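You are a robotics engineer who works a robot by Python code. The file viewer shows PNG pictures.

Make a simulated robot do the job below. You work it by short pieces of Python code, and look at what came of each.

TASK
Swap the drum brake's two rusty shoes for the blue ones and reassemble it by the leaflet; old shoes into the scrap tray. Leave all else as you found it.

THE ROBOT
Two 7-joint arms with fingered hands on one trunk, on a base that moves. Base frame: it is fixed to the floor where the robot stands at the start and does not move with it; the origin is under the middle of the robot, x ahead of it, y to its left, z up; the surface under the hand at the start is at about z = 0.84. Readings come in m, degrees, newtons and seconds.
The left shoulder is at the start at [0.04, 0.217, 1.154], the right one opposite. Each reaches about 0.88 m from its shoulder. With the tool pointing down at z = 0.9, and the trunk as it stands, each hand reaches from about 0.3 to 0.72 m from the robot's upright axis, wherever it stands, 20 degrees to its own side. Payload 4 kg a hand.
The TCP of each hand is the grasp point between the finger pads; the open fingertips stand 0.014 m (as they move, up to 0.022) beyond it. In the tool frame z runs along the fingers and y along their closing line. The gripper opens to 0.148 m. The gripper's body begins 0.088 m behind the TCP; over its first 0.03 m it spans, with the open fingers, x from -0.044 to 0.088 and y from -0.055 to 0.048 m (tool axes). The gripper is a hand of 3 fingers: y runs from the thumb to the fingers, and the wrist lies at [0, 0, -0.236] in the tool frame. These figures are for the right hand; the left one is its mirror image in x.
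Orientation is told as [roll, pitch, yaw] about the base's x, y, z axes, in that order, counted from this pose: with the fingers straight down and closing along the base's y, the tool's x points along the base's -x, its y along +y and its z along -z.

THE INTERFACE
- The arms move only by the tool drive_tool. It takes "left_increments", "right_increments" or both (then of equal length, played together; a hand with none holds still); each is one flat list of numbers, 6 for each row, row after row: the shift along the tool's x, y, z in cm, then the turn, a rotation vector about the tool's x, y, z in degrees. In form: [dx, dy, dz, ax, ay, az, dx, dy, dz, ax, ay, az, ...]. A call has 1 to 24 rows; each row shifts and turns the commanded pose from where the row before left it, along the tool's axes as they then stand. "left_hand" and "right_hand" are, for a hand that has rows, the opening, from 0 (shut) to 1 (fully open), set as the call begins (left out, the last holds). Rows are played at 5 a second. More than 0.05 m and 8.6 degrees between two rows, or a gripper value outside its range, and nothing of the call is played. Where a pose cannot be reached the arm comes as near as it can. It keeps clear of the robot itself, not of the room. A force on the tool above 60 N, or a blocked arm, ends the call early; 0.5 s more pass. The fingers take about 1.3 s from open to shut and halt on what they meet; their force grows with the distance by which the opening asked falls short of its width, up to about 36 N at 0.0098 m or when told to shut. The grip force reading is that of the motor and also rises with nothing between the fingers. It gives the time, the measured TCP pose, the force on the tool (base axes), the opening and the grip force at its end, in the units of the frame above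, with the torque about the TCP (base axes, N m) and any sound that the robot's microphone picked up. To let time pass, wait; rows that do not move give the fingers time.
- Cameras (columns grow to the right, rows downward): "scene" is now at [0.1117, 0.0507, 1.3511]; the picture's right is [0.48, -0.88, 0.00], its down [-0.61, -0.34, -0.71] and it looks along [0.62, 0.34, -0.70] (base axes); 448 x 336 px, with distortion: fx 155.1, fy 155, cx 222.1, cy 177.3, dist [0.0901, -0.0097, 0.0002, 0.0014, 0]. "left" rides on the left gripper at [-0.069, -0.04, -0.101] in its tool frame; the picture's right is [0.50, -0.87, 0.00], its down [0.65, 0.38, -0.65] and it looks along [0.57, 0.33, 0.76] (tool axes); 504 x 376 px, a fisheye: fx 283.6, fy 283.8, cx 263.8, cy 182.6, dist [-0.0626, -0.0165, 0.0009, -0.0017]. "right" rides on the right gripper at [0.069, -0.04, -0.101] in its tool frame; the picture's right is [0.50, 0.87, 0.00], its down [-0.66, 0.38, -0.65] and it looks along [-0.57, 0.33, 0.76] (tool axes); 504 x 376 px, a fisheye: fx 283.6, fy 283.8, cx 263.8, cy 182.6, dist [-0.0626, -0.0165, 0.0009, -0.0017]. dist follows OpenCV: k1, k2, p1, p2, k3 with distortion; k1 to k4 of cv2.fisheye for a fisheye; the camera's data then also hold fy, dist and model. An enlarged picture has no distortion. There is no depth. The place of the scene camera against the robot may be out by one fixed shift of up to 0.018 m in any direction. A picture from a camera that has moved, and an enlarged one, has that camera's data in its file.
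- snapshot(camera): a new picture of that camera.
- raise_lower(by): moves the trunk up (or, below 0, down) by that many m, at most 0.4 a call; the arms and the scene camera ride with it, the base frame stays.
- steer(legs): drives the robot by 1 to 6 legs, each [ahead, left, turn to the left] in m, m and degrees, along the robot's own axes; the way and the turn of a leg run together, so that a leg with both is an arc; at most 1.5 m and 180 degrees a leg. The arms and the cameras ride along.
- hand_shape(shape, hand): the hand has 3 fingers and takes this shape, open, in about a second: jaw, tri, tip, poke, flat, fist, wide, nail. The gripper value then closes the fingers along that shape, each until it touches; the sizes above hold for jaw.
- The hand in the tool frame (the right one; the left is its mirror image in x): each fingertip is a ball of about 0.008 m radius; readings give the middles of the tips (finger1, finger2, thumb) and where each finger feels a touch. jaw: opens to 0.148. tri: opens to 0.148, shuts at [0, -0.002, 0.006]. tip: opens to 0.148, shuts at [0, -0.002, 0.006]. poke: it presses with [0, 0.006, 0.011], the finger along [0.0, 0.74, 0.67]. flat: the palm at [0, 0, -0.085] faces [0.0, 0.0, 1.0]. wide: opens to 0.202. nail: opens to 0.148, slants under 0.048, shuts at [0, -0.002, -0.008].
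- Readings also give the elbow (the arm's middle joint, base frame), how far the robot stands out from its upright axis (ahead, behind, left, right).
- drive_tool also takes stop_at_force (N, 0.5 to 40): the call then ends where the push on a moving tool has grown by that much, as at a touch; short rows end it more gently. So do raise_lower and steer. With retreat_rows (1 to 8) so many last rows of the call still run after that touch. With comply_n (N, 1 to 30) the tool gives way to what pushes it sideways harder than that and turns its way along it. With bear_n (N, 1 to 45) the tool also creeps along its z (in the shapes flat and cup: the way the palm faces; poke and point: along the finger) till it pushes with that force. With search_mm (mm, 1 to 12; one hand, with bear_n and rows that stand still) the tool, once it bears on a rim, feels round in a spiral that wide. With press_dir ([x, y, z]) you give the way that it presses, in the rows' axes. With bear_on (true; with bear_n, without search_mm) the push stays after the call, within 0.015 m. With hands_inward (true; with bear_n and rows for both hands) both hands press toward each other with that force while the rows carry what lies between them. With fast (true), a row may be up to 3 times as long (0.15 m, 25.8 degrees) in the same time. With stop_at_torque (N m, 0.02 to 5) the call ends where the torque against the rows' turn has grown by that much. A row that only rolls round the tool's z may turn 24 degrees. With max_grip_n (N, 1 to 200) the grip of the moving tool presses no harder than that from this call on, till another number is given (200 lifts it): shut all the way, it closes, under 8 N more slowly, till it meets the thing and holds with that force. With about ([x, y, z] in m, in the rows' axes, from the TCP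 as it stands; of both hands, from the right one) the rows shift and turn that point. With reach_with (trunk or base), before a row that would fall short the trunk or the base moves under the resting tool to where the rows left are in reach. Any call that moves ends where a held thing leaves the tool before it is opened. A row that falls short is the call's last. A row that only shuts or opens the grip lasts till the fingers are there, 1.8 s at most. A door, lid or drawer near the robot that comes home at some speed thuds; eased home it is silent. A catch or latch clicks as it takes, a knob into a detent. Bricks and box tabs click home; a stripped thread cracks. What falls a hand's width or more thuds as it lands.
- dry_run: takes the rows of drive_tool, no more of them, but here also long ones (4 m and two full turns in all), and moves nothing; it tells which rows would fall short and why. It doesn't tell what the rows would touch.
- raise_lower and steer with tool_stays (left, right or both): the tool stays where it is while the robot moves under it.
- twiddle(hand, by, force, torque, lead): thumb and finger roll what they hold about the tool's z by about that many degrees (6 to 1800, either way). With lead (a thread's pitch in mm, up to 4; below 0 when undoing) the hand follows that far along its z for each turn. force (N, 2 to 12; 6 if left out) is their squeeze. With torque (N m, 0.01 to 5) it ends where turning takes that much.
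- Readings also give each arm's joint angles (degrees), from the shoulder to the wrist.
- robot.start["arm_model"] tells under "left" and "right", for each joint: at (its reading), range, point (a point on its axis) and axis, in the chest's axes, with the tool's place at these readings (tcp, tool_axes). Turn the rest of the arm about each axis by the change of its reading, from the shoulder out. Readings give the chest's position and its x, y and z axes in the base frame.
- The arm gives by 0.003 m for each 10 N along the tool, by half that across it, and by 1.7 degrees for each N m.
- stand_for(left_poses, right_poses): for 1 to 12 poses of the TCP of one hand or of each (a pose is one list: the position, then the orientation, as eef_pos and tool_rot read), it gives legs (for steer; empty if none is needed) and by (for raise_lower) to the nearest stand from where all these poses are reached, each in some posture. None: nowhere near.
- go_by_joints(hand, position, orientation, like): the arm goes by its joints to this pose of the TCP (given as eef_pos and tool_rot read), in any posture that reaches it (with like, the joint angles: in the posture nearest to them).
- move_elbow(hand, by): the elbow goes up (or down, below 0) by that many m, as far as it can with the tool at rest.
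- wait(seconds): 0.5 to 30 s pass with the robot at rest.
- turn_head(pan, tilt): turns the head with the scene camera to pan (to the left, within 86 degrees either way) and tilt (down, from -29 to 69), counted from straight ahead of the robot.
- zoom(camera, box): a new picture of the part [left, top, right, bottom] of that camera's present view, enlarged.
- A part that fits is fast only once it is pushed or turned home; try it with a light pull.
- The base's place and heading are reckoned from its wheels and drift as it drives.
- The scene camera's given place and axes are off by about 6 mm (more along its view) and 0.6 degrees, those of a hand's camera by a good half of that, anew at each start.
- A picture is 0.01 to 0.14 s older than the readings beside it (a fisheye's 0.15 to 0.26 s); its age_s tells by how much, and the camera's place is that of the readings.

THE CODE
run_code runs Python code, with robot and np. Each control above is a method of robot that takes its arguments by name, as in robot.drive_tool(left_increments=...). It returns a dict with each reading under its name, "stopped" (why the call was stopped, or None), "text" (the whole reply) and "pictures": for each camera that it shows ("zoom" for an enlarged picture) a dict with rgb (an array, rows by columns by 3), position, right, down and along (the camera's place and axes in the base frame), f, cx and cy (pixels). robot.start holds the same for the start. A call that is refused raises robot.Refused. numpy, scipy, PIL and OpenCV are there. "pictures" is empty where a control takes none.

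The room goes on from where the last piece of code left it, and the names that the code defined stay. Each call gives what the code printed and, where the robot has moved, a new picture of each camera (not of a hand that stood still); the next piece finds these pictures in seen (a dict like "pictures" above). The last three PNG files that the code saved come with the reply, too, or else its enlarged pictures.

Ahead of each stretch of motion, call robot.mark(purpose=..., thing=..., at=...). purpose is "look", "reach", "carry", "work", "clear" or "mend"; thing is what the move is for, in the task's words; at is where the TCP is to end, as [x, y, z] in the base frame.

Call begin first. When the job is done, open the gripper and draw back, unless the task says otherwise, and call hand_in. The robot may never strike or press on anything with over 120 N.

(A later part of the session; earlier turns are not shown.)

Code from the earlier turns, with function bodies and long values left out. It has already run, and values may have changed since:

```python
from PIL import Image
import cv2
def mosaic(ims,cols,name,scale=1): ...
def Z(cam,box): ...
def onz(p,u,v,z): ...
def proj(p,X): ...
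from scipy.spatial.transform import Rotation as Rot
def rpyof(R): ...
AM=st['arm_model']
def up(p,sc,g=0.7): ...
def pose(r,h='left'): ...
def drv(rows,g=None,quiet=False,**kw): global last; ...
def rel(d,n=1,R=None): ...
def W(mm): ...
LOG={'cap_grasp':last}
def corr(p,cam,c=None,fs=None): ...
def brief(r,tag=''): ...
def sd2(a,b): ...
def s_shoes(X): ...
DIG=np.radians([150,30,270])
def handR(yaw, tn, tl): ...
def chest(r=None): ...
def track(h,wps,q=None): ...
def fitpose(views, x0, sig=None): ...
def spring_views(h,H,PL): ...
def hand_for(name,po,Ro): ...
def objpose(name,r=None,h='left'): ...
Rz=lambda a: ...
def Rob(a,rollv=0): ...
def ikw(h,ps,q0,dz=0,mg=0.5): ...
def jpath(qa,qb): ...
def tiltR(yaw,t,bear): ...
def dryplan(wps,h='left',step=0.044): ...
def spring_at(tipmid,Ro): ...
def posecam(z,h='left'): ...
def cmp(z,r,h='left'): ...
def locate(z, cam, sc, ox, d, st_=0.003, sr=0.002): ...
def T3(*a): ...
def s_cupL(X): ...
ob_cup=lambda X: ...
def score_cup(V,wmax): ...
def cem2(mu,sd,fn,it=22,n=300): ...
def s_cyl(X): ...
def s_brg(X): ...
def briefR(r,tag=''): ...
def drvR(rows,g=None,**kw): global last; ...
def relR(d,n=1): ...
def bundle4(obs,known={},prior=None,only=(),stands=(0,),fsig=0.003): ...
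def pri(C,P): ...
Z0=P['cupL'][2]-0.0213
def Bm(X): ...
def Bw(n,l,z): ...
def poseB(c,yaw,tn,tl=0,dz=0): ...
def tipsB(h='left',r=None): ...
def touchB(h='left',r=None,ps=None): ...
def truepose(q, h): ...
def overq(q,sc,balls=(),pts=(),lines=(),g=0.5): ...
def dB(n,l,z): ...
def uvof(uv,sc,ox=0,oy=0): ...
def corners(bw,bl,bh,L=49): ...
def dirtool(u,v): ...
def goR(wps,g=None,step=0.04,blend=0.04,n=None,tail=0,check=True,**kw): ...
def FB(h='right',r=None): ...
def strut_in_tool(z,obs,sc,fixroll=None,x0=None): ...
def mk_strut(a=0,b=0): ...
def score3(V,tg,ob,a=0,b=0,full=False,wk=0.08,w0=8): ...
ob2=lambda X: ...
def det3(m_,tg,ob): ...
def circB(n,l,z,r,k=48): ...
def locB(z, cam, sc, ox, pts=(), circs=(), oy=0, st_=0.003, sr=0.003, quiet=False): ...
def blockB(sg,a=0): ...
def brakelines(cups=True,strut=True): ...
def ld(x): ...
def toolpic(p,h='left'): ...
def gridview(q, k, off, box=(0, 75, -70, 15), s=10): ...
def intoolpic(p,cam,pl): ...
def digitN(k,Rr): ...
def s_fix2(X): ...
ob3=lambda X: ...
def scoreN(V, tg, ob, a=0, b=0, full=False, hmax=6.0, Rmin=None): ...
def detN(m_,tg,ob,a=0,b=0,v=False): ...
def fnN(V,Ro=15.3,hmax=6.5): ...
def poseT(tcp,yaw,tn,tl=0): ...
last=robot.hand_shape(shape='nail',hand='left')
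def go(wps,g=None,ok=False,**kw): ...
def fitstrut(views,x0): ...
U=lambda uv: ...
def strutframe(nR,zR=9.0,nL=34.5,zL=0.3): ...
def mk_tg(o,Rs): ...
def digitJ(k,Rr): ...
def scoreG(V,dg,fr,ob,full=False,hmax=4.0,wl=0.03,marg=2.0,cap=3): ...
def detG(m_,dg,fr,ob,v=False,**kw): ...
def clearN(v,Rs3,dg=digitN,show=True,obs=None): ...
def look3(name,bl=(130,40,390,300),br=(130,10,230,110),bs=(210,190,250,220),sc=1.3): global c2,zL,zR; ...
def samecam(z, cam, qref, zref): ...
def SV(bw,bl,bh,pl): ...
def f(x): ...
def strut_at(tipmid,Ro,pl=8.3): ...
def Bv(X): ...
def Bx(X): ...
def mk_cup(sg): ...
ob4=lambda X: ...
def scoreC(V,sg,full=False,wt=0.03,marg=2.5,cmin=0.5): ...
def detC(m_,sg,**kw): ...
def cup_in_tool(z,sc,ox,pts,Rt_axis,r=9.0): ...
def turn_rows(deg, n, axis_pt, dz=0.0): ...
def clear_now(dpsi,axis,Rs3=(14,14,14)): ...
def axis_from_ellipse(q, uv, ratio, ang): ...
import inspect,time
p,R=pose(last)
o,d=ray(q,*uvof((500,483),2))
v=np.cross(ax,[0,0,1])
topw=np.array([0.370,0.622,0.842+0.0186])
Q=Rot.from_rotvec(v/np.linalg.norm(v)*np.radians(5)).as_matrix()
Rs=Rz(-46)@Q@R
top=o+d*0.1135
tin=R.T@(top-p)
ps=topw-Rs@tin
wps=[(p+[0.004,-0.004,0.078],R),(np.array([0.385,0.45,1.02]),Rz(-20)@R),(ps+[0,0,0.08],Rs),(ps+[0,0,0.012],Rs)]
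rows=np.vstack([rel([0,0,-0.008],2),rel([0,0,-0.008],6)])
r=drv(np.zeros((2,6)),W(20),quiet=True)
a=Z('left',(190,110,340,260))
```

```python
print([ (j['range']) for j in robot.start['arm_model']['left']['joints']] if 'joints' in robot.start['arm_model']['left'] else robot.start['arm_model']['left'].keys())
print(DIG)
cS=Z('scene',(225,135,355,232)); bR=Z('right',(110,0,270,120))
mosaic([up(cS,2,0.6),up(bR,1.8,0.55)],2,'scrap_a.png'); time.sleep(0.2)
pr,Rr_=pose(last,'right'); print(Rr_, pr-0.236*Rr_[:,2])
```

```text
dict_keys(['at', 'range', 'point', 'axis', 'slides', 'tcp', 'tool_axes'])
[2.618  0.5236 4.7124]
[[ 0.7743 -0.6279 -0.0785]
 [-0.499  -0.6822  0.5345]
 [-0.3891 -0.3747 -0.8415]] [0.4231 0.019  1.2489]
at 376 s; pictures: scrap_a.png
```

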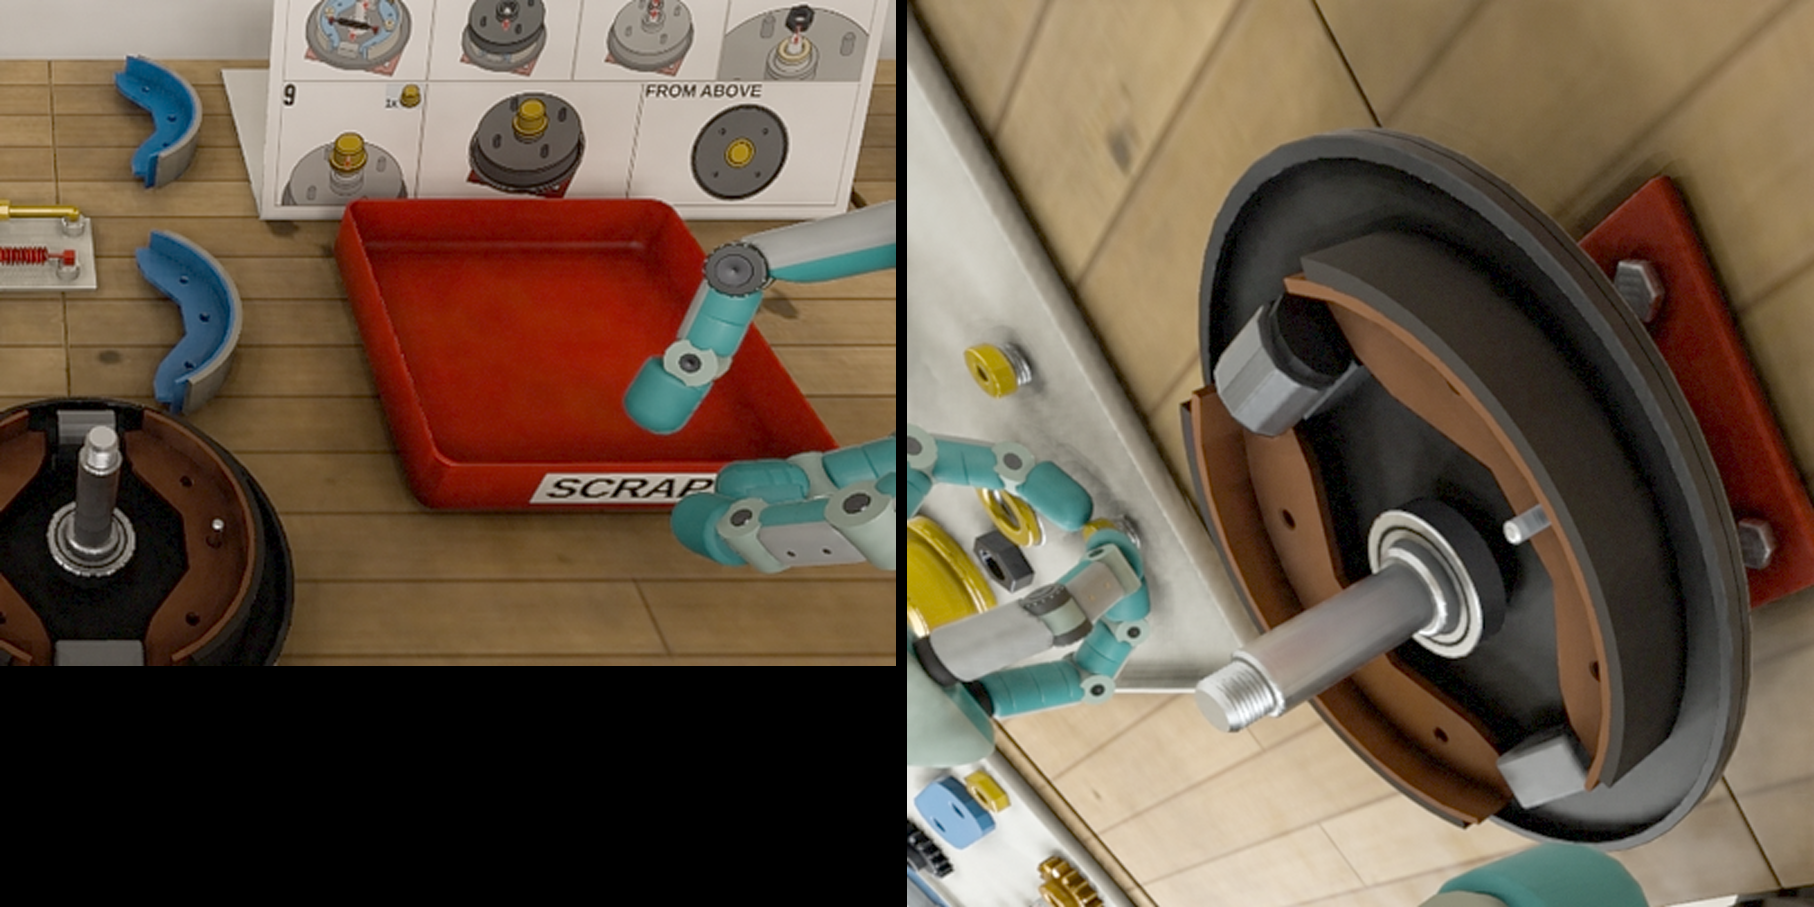

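```python
qs=corr(cS,'scene')
for zr in (0.875,0.88,0.885):
    print(zr,[np.round(onz(qs,*uvof(uv,2),zr)[:2],3) for uv in [(437,460),(348,203),(665,203),(850,462)]])
print('floor',[np.round(onz(qs,*uvof(uv,2),0.842)[:2],3) for uv in [(368,250),(650,248),(425,508)]])
print([Bm(onz(qs,*uvof(uv,2),0.88)) for uv in [(437,460),(348,203),(665,203),(850,462)]],[Bm(onz(qs,*uvof(uv,2),0.842)) for uv in [(368,250),(650,248),(425,508)]])
print(AM['left']['range'])
cp=np.array(last['chest position']); cA=np.array(last['chest axes']).T
q0=last['left_joint angles']
def shoeT(side,off=12.6,z=18,lean=5,rc=82.4):
    # side +1 left shoe, -1 right shoe; returns pose in base frame
    b=90*side+off; br=np.radians(b); tn,tl=-lean*np.cos(br),-lean*np.sin(br)
    rc2=rc+6*np.sin(np.radians(lean))
    return poseT((rc2*np.cos(br),rc2*np.sin(br),z),b-90,tn,tl)
for s in (1,-1):
    ps=shoeT(s); print(s,ps[0],rpyof(ps[1]))
    for q7 in (0,180,-170): print(ikw('left',ps,[95,33,-92,130,-130,100,q7]))
```

```text
0.875 [array([0.524, 0.2  ]), array([0.726, 0.275]), array([0.803, 0.072]), array([ 0.601, -0.009])]
0.88 [array([0.519, 0.201]), array([0.719, 0.275]), array([0.795, 0.074]), array([ 0.596, -0.005])]
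0.885 [array([0.515, 0.203]), array([0.713, 0.275]), array([0.788, 0.077]), array([ 0.591, -0.002])]
floor [array([0.722, 0.253]), array([0.794, 0.069]), array([0.516, 0.197])]
[array([  64.8, -190.8,  -20.7]), array([ 277.7, -193.3,  -20.7]), array([ 277.1, -408.1,  -20.7]), array([  62.5, -411.4,  -20.7])] [array([ 272.1, -214.6,  -58.7]), array([ 273.6, -412.7,  -58.7]), array([  60. , -193.6,  -58.7])]
[[-66.0, 170.0], [-23.0, 147.0], [-147.0, 147.0], [2.0, 144.0], [-164.0, 164.0], [-164.0, 164.0], [-172.0, 172.0]]
1 [0.3452 0.4258 0.9187] [-5.      0.     33.4909]
(array([  92.,   55.,  -92.,  142., -125.,  102.,    7.]), 0.0)
(array([ 113.,   51., -119.,  142., -116.,   81.,   17.]), 0.0)
(array([ 169.,  -22., -146.,  143., -163.,  -23., -171.]), 189.6)
-1 [0.4367 0.2874 0.9187] [  -5.        0.     -146.5091]
(array([ 116.,   16., -125.,  107.,  -90.,   73., -171.]), 4.0)
(array([  77.,   22.,  -73.,  106., -150.,  141.,  159.]), 0.0)
(array([ 116.,   16., -125.,  107.,  -90.,   73., -171.]), 4.0)
at 376 s; pictures: none, as the robot has not moved
```

```python
print(LOG['cupR_open']['left_fingertips'],LOG['cupR_open']['left_width'])
def s_pins(X): return sd2(np.hypot(X[...,0],np.abs(X[...,1])-58)-2.5,X[...,2]-19)
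def shoeP(side,off=15,z=2.6,lean=5,rc=82.4,tt=0):
    b=90*side+off; br=np.radians(b); tn,tl=-lean*np.cos(br),-lean*np.sin(br)
    tn+=tt*abs(np.sin(br)); tl+=-tt*np.cos(br)*np.sign(np.sin(br))
    rc2=rc-8.6*np.sin(np.radians(lean))
    return (rc2*np.cos(br),rc2*np.sin(br),z),b-90,tn,tl
def clr(args,Ro,dig=digitN):
    p_,yaw,tn,tl=args; Rm=handR(yaw,tn,tl); out=[]
    for k in range(3):
        pts,rad=dig(k,np.array(float(Ro))); X=np.array(p_)+pts@Rm.T
        out.append([round(float((f(X)-rad).min()),1) for f in (s_fix2,s_shoes,s_pins)]+[np.round(X[0],1).tolist()])
    return out
for lean in (5,8):
  for Ro in (21,22): print(lean,Ro,clr(shoeP(1,lean=lean),Ro))
psL=poseT(*shoeP(1)); print(psL[0],rpyof(psL[1]))
p,R=pose(last)
wps=[(p+[0,0,0.05],R),(np.array([0.35,0.52,0.97]),Rz(-15)@psL[1]),(psL[0]+[0,0,0.035],psL[1])]
print(dryplan(wps)); print(dryplan(wps+[psL]))
```

```text
[[-0.0163, 0.0088, -0.0079], [0.0158, 0.0093, -0.0078], [-0.0002, -0.0179, -0.0082]] 0.0203
5 21 [[15.1, 6.6, 26.5, [-6.5, 94.4, 10.3]], [15.1, 6.6, 39.1, [-41.6, 85.0, 10.3]], [6.1, 1.2, 3.2, [-15.9, 59.4, 13.0]]]
5 22 [[15.0, 7.3, 27.1, [-5.8, 95.1, 10.2]], [15.0, 7.3, 40.0, [-42.6, 85.2, 10.2]], [5.5, 1.2, 3.4, [-15.7, 58.4, 13.1]]]
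8 21 [[14.5, 6.6, 26.4, [-6.5, 94.3, 9.7]], [14.5, 6.6, 39.0, [-41.6, 84.9, 9.7]], [8.3, 2.0, 3.2, [-15.9, 59.5, 14.0]]]
8 22 [[14.4, 7.2, 27.0, [-5.7, 95.0, 9.6]], [14.4, 7.2, 40.0, [-42.5, 85.2, 9.6]], [7.7, 2.2, 3.3, [-15.7, 58.5, 14.2]]]
[0.3431 0.4228 0.9033] [-5.      0.     35.8909]
('every row is in reach', 8)
('every row is in reach', 9)
at 376 s; pictures: scene
```

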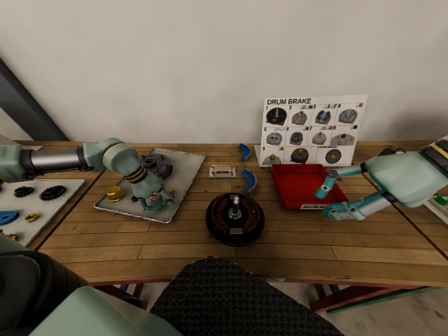

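```python
robot.mark(purpose='reach',thing='old left brake shoe',at=[float(x) for x in psL[0]])
out=dB(-0.26,0.966,0)
wps=[(p+[0,0,0.06],R),(psL[0]+out*45+[0,0,0.04],Rz(-8)@psL[1]),(psL[0]+out*1.5+[0,0,0.026],psL[1])]
r=go(wps,W(25),step=0.035,blend=0.03,tail=1)
time.sleep(0.3); look3('shoeL_a.png',bl=(110,20,410,320),br=(110,0,250,120)); time.sleep(0.2); print(r['left_fingertips'])
```

```text
left hand would fall short: row 6, 7, 8 (row 6: joint 4 at its end (1 is at the shoulder); short by 0.006 m and 1.0 degrees; another posture of the arm reaches the last pose; with reach_with the robot looks for a place from which the rows are in reach)
left fingertips at the last pose, as now bent (base frame): [[0.349, 0.442, 0.937], [0.323, 0.423, 0.937], [0.351, 0.411, 0.939]]
Traceback (most recent call last):
  File "code211", line 4, in <module>
    r=go(wps,W(25),step=0.035,blend=0.03,tail=1)
  File "code146", line 4, in go
    kw.setdefault('quiet',True); r=_go0(wps,g,**kw); brief(r)
                                   ~~~~^^^^^^^^^^^^
  File "code17", line 14, in go
    if 'every row is in reach' not in d: print(d); raise RuntimeError('out of reach')
                                                   ^^^^^^^^^^^^^^^^^^^^^^^^^^^^^^^^^^
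RuntimeError: out of reach
at 376 s; pictures: scene
```

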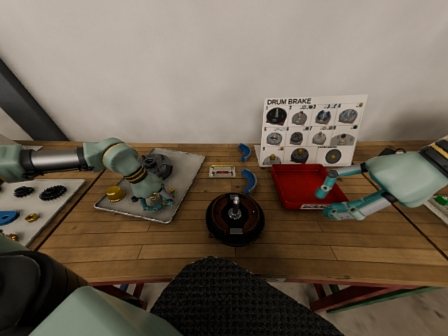

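```python
def shoeP(side,off=15,z=2.6,lean=5,rc=82.4,tt=0):
    # tt: tilt about the shoe's radius (fingers toward the hand's camera-side tangent direction if >0)
    b=90*side+off; br=np.radians(b); er=np.array([np.cos(br),np.sin(br)]); et=np.array([np.sin(br),-np.cos(br)])
    t=-lean*er+tt*et; c=(rc-8.6*np.sin(np.radians(lean)))*er+8.6*np.sin(np.radians(tt))*et
    return (c[0],c[1],z),b-90,t[0],t[1]
for tt in (-9,):
    aL=shoeP(1,tt=tt,z=3.0); print(aL,clr(aL,21.5))
psL=poseT(*aL); print(psL[0],rpyof(psL[1]),ikw('left',psL,[95,33,-92,130,-130,100,0]))
wps=[(p+[0,0,0.06],R),(psL[0]+out*45+[0.005,0,0.04],Rz(-8)@psL[1]),(psL[0]+out*1.5+[0,0,0.026],psL[1])]
print(dryplan(wps),dryplan(wps+[psL]))
```

```text
((np.float64(-22.43218942104966), np.float64(78.52008995166626), 3.0), 15, np.float64(-7.399237211089011), np.float64(-7.159000537368029)) [[12.3, 6.8, 26.6, [-6.4, 94.6, 7.6]], [17.8, 7.0, 39.6, [-42.0, 85.3, 13.4]], [6.5, 1.0, 2.8, [-15.6, 58.9, 13.3]]]
[0.342  0.422  0.9037] [-5.0415  8.9885 35.4944] (array([  87.,   58.,  -90.,  137., -117.,   96.,    4.]), 0.0)
('every row is in reach', 8) ('every row is in reach', 9)
at 376 s; pictures: scene
```

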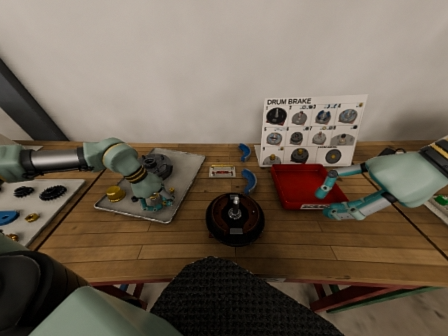

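```python
robot.mark(purpose='reach',thing='old left brake shoe',at=[float(x) for x in psL[0]])
r=go(wps,W(25),step=0.035,blend=0.03,tail=1)
time.sleep(0.3); look3('shoeL_a.png',bl=(110,20,410,320),br=(110,0,250,120)); time.sleep(0.2); print(r['left_fingertips'])
```

```text
rows 11 err mm [-0.9  0.6  0.5] deg [-0.03  0.11 -0.1 ]
 t 379.2 [0.3402, 0.4238, 0.9302] [-5.0, 9.1, 35.4] F [-0.2, -0.6, -0.5] M [0.0, 0.02, 0.01] w 0.0258 g 0.1 q7 3.0  
[[-0.018, 0.0096, -0.0087], [0.0182, 0.0112, -0.008], [0.0002, -0.0211, -0.0086]]
at 379 s; pictures: scene, left, shoeL_a.png
```

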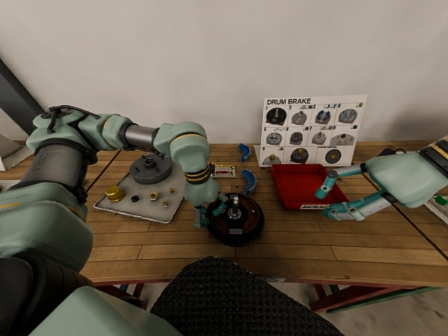

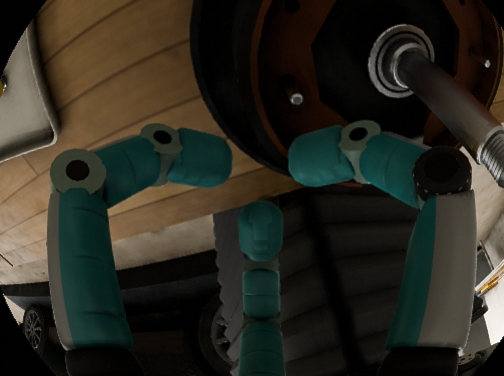

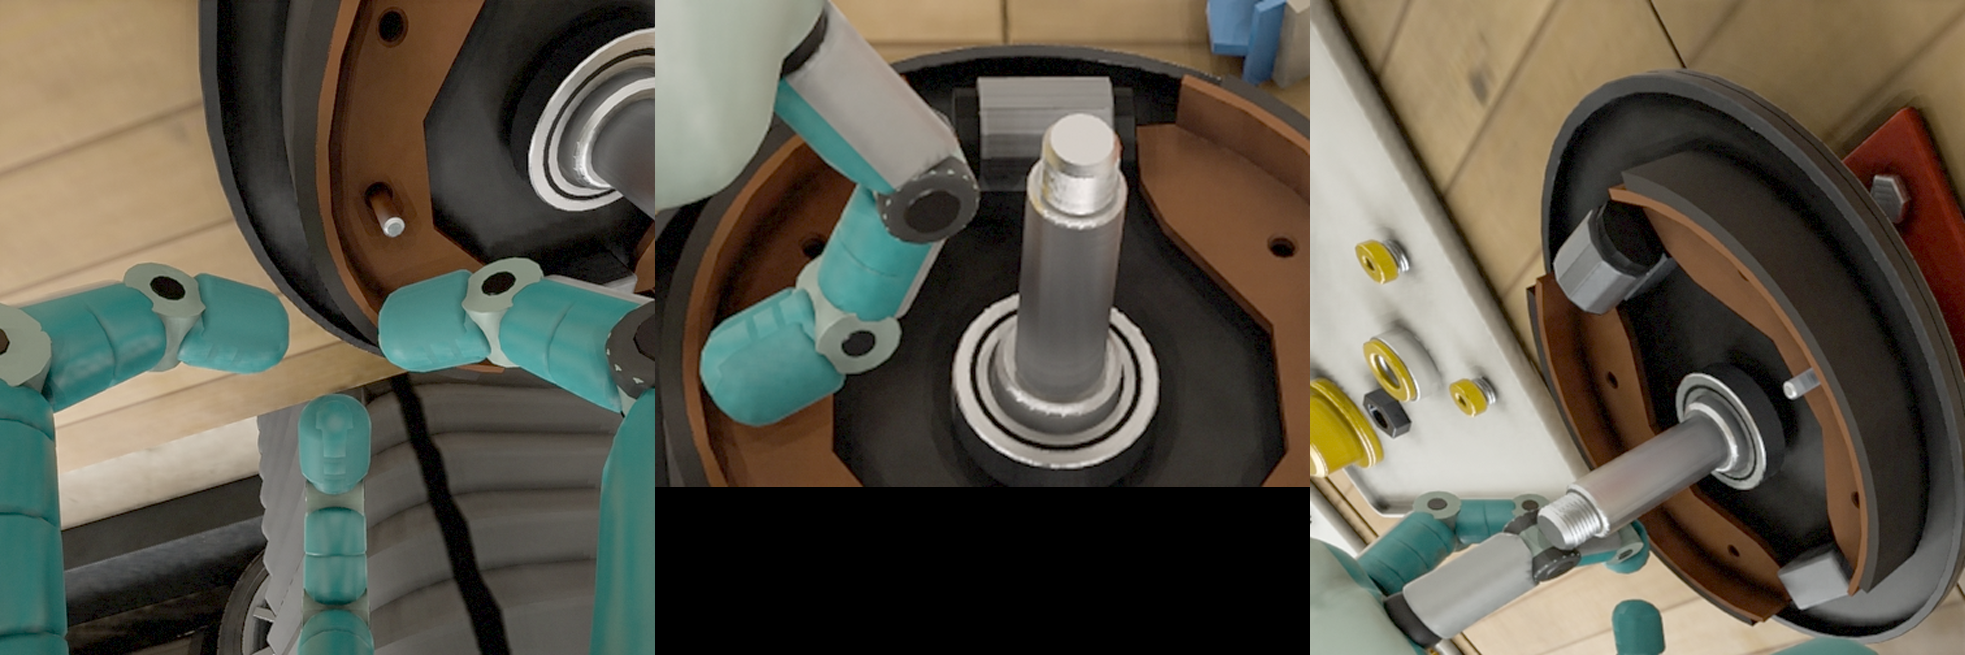

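```python
zA=Z('left',(230,0,450,165)); q=corr(zA,'left')
im=up(zA,2.4,0.55).copy()
def dots(im,q,Xs,sc,col=(0,255,0),rad=2):
    for uv in proj(q,np.array(Xs)): cv2.circle(im,(int(round((uv[0]+.5)*sc-.5)),int(round((uv[1]+.5)*sc-.5))),rad,col,-1)
dots(im,q,[Bw(0,58,19),Bw(0,58,2.7),Bw(34.3,49,2.7),Bw(14,44.5,2.7),Bw(-14,44.5,2.7)],2.4); dots(im,q,circB(0,0,8.1,20.7),2.4,rad=1); dots(im,q,circB(0,0,18.3,72,120),2.4,(255,255,0),1); dots(im,q,circB(0,0,18.3,79,120),2.4,(255,255,0),1)
Image.fromarray(im).save('shoeL_b.png'); time.sleep(0.2)
```

```text
at 379 s; pictures: shoeL_b.png
```

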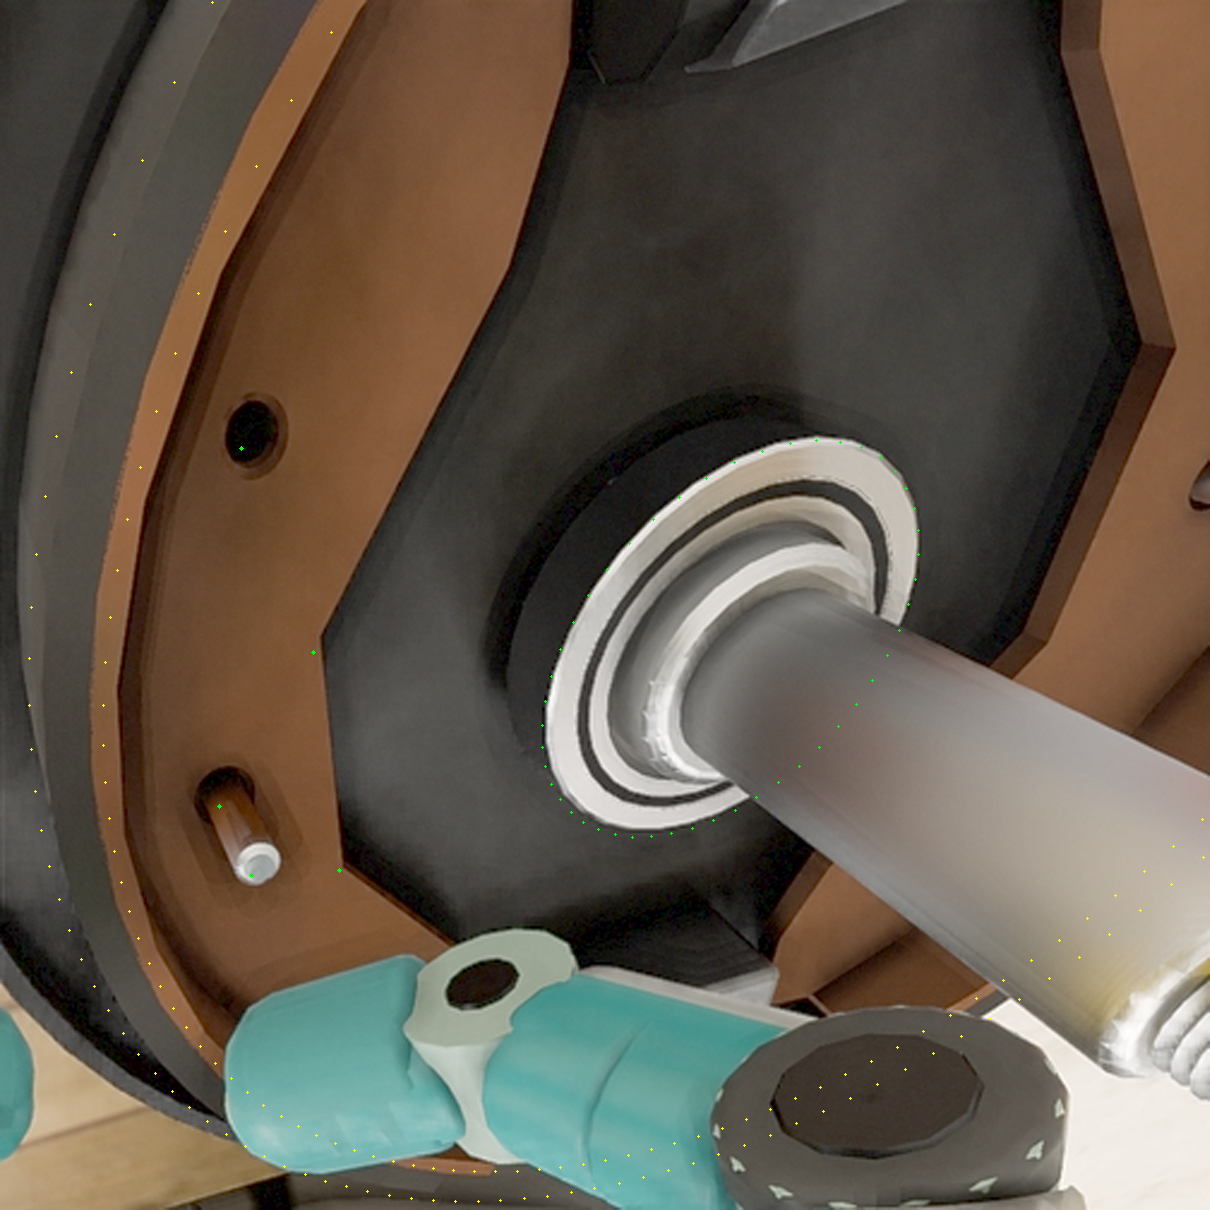

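```python
qA=locB(zA,'left',2.4,0,pts=[((0,58,19),(259,864))],circs=[((0,0,8.1,20.7),[(818,436),(917,540),(640,829),(546,720),(600,577),(700,478),(570,795),(895,470)])])
tp,tR=truepose(qA,'left'); print('true',Bm(tp),'read',Bm(last['left_eef_pos']))
def pol(X): b=Bm(X); return np.round([b[0],b[1],np.hypot(b[0],b[1]),np.degrees(np.arctan2(b[1],b[0]))-90*np.sign(b[1])],1)
for uv in [(120,690),(148,497),(222,270),(360,10),(128,850),(160,955)]: print('rim top inner',pol(onz(qA,*uvof(uv,2.4),Z0+0.0183)))
for uv in [(93,690),(118,495),(97,850),(145,385),(45,690),(70,500),(50,800)]: print('rim top mid/outer',pol(onz(qA,*uvof(uv,2.4),Z0+0.0183)))
for uv in [(255,433),(226,797),(322,637),(342,864),(510,267),(572,65)]: print('web',pol(onz(qA,*uvof(uv,2.4),Z0+0.0027)))
```

```text
cam shift (brake mm) [0.4 1.5 2.2] rot [ 0.01 -0.01 -0.02] res [ 0.5  0.1  0.1 -0.1 -0.3  0.1  0.  -0.1  1.1  0.5]
true [-22.2  81.2  30.6] read [-23.4  80.9  29.5]
rim top inner [ 22.6  68.   71.7 -18.4]
rim top inner [ 36.9  61.5  71.7 -31. ]
rim top inner [ 49.1  52.6  72.  -43. ]
rim top inner [ 59.1  41.1  72.  -55.2]
rim top inner [ 6.3 71.6 71.9 -5. ]
rim top inner [-8.1 71.6 72.1  6.5]
rim top mid/outer [ 23.4  70.5  74.3 -18.4]
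rim top mid/outer [ 37.8  63.9  74.2 -30.6]
rim top mid/outer [ 7.5 74.8 75.2 -5.7]
rim top mid/outer [ 44.2  59.9  74.4 -36.4]
rim top mid/outer [ 24.8  74.8  78.8 -18.3]
rim top mid/outer [ 38.6  67.9  78.1 -29.6]
rim top mid/outer [ 14.4  77.8  79.1 -10.5]
web [ 35.   48.5  59.8 -35.8]
web [ 0.1 58.2 58.2 -0.1]
web [ 14.7  44.3  46.7 -18.4]
web [-14.3  44.9  47.1  17.7]
web [ 40.4  23.8  46.9 -59.5]
web [ 51.6  19.   55.  -69.8]
at 379 s; pictures: none, as the robot has not moved
```

```python
aL=shoeP(1,off=18.4,tt=-9,z=2.8,rc=82.2); print(aL,clr(aL,21.2)); psL=poseT(*aL)
r=go([(psL[0]+[0,0,0.017],psL[1]),psL],n=7,blend=0.008,stop_at_force=3,ok=True)
time.sleep(0.3); look3('shoeL_c.png',bl=(150,40,410,300),br=(110,0,250,120)); time.sleep(0.2); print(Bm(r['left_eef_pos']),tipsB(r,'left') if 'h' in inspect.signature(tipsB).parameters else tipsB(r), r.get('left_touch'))
```

```text
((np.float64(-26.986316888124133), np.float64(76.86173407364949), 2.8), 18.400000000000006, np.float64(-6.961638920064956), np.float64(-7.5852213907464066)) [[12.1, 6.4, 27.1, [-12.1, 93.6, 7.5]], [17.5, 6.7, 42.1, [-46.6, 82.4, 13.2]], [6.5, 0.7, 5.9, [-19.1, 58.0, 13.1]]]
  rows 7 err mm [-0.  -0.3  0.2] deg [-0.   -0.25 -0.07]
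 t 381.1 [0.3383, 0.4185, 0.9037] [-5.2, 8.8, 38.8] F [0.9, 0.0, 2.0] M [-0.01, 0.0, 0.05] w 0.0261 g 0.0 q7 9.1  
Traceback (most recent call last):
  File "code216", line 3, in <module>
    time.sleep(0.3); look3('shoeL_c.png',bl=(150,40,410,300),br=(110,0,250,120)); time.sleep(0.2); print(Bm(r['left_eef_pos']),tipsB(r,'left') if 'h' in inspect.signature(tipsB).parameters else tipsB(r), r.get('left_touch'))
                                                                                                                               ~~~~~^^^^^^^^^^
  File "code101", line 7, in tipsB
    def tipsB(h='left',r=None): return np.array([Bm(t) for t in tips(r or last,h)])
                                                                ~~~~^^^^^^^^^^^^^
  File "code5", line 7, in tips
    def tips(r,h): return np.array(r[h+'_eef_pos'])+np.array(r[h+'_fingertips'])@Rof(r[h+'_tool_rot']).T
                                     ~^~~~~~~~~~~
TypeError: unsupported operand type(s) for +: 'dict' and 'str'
at 381 s; pictures: scene, left, shoeL_c.png
```

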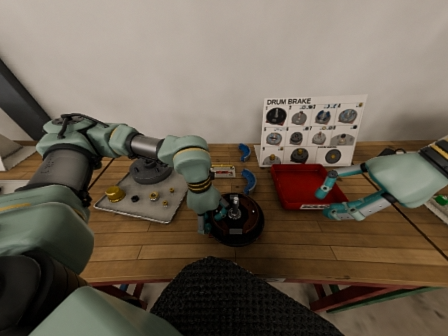

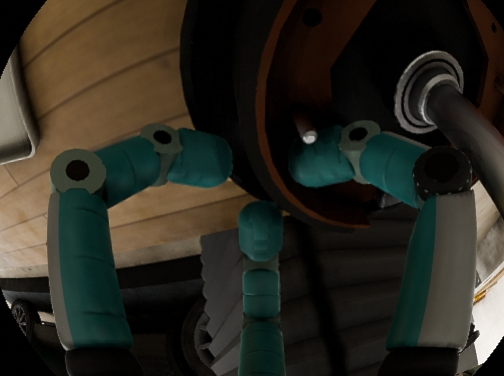

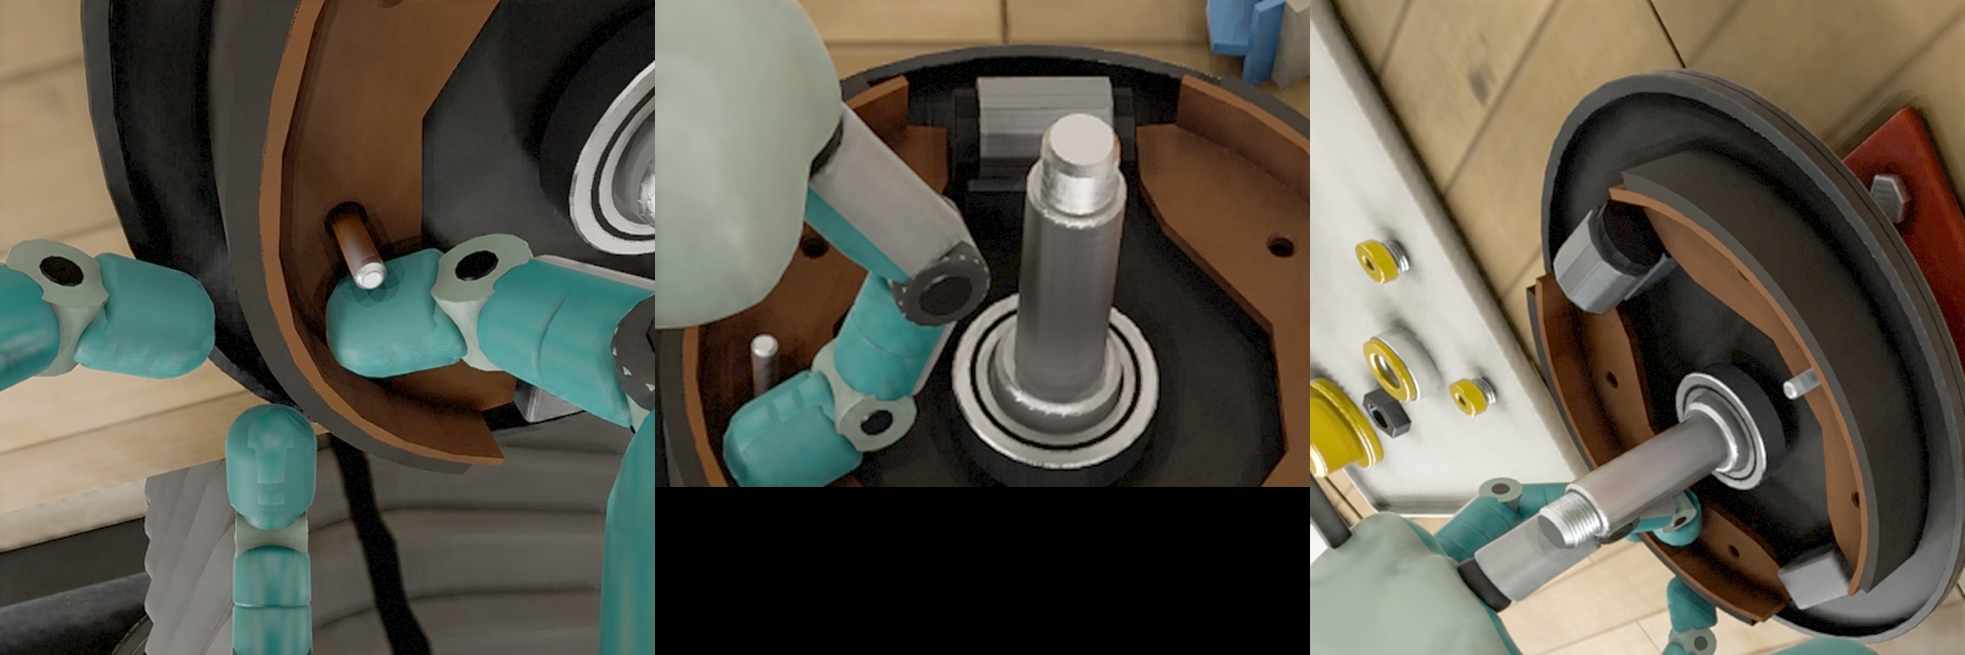

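```python
print(Bm(r['left_eef_pos']),tipsB(), r.get('left_touch'))
zRef=Z('left',(200,0,440,240)); LOG['shoeL_ref']=zRef
r=drv(np.zeros((3,6)),0.0,quiet=True,max_grip_n=20); brief(r); print(tipsB(),r['left_fingertips'],r.get('left_touch')); LOG['oldL_grasp']=r
time.sleep(0.3); zB=Z('left',(200,0,440,240)); mosaic([up(zRef,1.8,0.55),up(zB,1.8,0.55)],2,'shoeL_d.png'); time.sleep(0.2)
```

```text
[-27.1  76.6   3. ] [[-12.2  92.3   7.9]
 [-46.9  82.7  12.6]
 [-19.5  57.8  13.3]] [None, None, [-0.0047, -0.0152, 0.0002]]
 t 383.1 [0.338, 0.4186, 0.9034] [-5.1, 8.9, 38.9] F [-0.03, -0.02, 0.99] M [-0.01, 0.06, 0.02] w 0.0068 g 20.1 q7 9.2  
[[-22.   83.3  10.7]
 [-32.2  80.   10.6]
 [-22.5  63.5  12.6]] [[-0.0058, 0.0037, -0.0094], [0.0048, 0.0039, -0.0077], [0.001, -0.015, -0.0086]] [None, None, [0.0025, -0.0102, -0.0064]]
at 383 s; pictures: scene, left, shoeL_d.png
```

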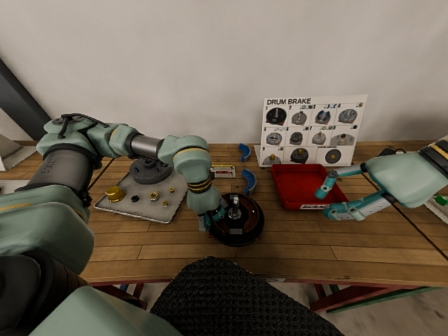

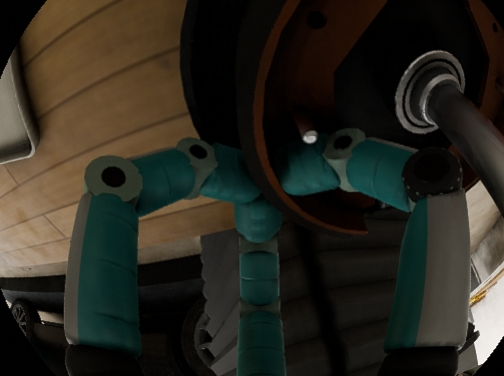

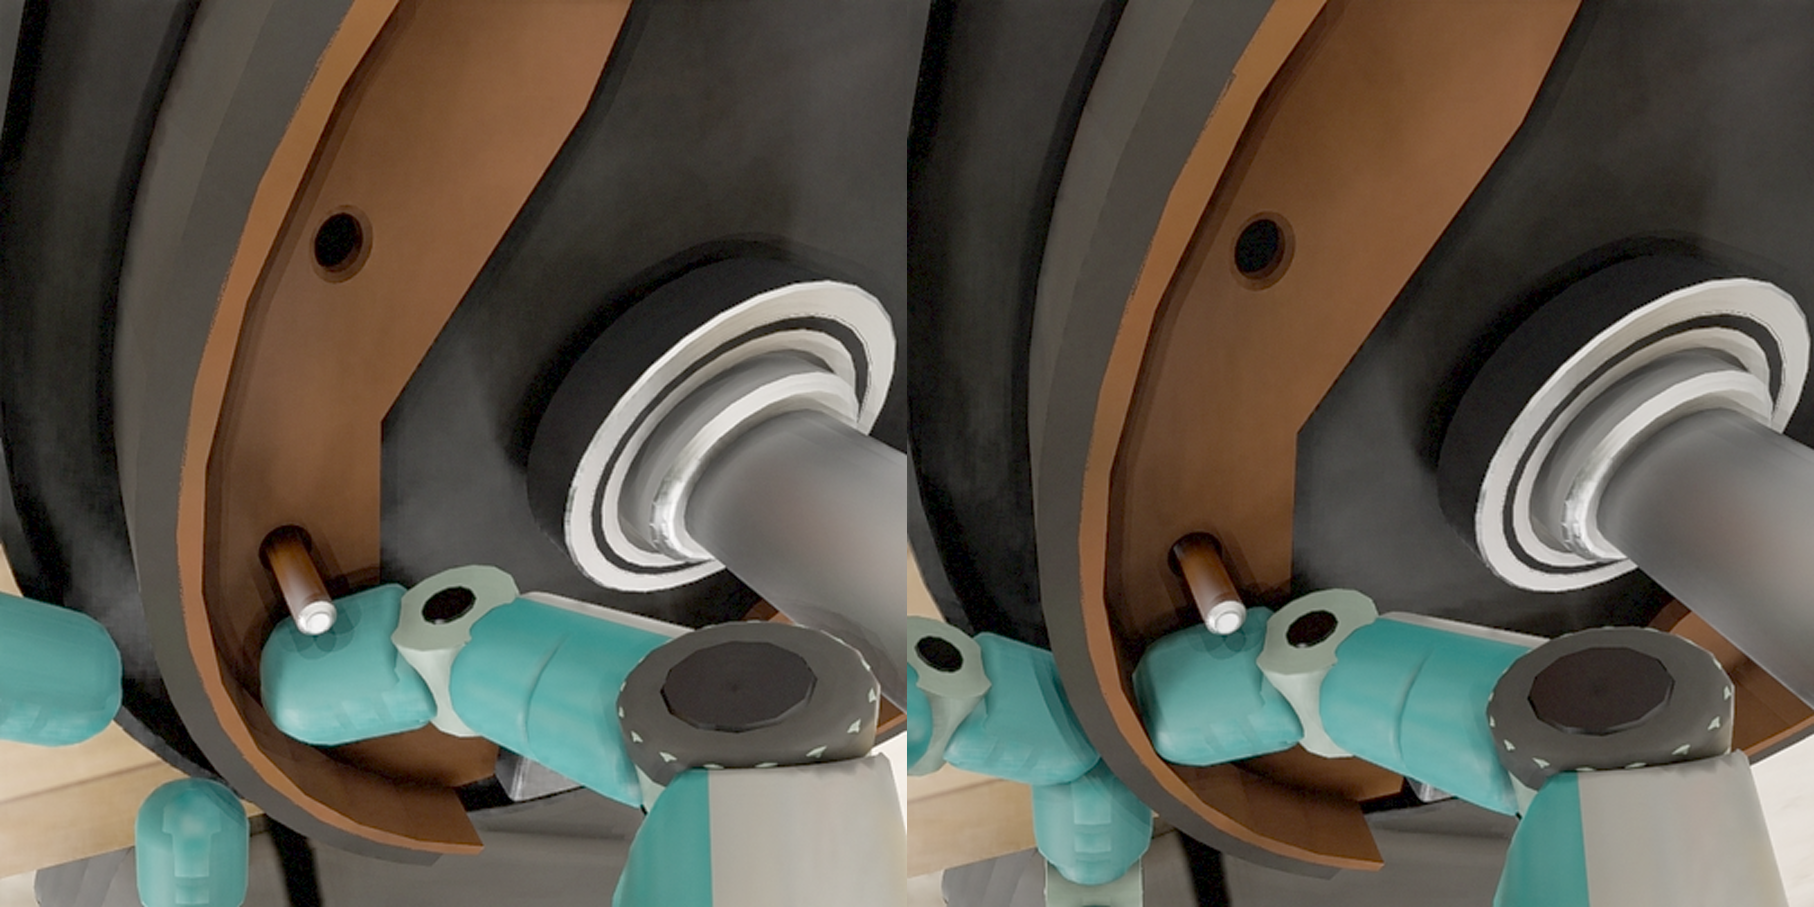

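```python
robot.mark(purpose='carry',thing='old left brake shoe',at=[0.61,0.17,0.87])
r=drv(rel([0,0,0.026],6),quiet=True,stop_at_force=9); brief(r); print(tipsB(),r['left_fingertips'],r.get('left_touch'))
time.sleep(0.3); look3('shoeL_e.png',bl=(170,0,440,270),br=(110,0,250,120)); time.sleep(0.2)
```

```text
t 384.9 [0.3393, 0.4198, 0.9285] [-5.1, 8.9, 38.9] F [0.5, 0.0, -1.9] M [0.01, 0.05, -0.01] w 0.0062 g 19.6 q7 8.8  
[[-20.3  84.   35.8]
 [-30.6  80.7  35.7]
 [-20.8  64.1  37.7]] [[-0.0058, 0.0037, -0.0094], [0.0048, 0.0039, -0.0077], [0.001, -0.015, -0.0086]] [None, None, [0.0012, -0.0102, -0.0068]]
at 385 s; pictures: scene, left, shoeL_e.png
```

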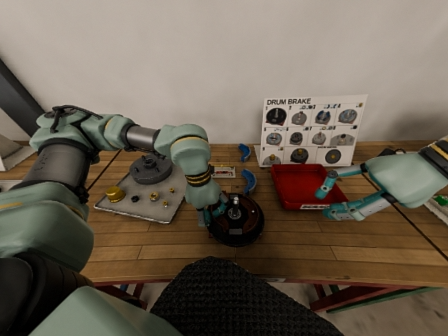

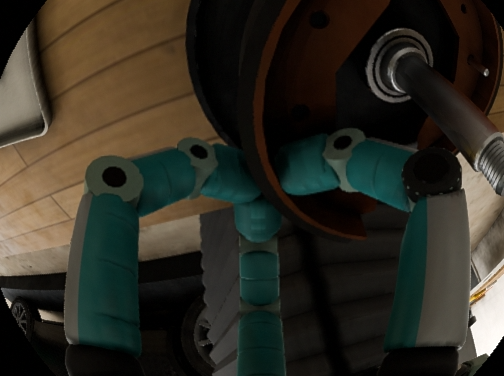

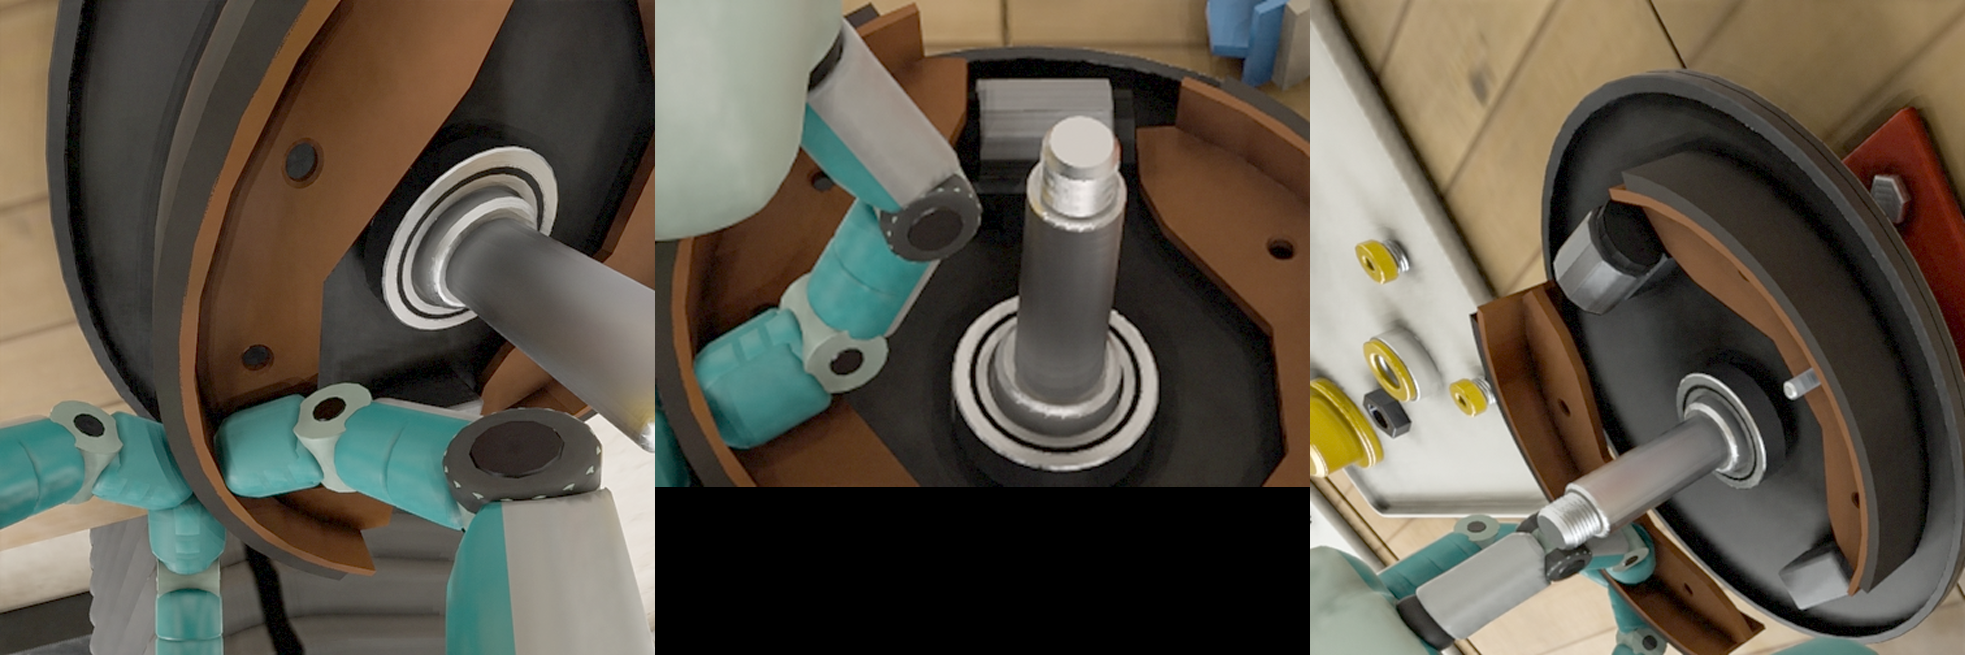

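```python
LOG['oldL_free']=r
zC=Z('left',(200,0,440,240)); mosaic([up(zRef,2,0.55),up(zC,2,0.55)],2,'shoeL_f.png'); time.sleep(0.2)
```

```text
at 385 s; pictures: none, as the robot has not moved
```

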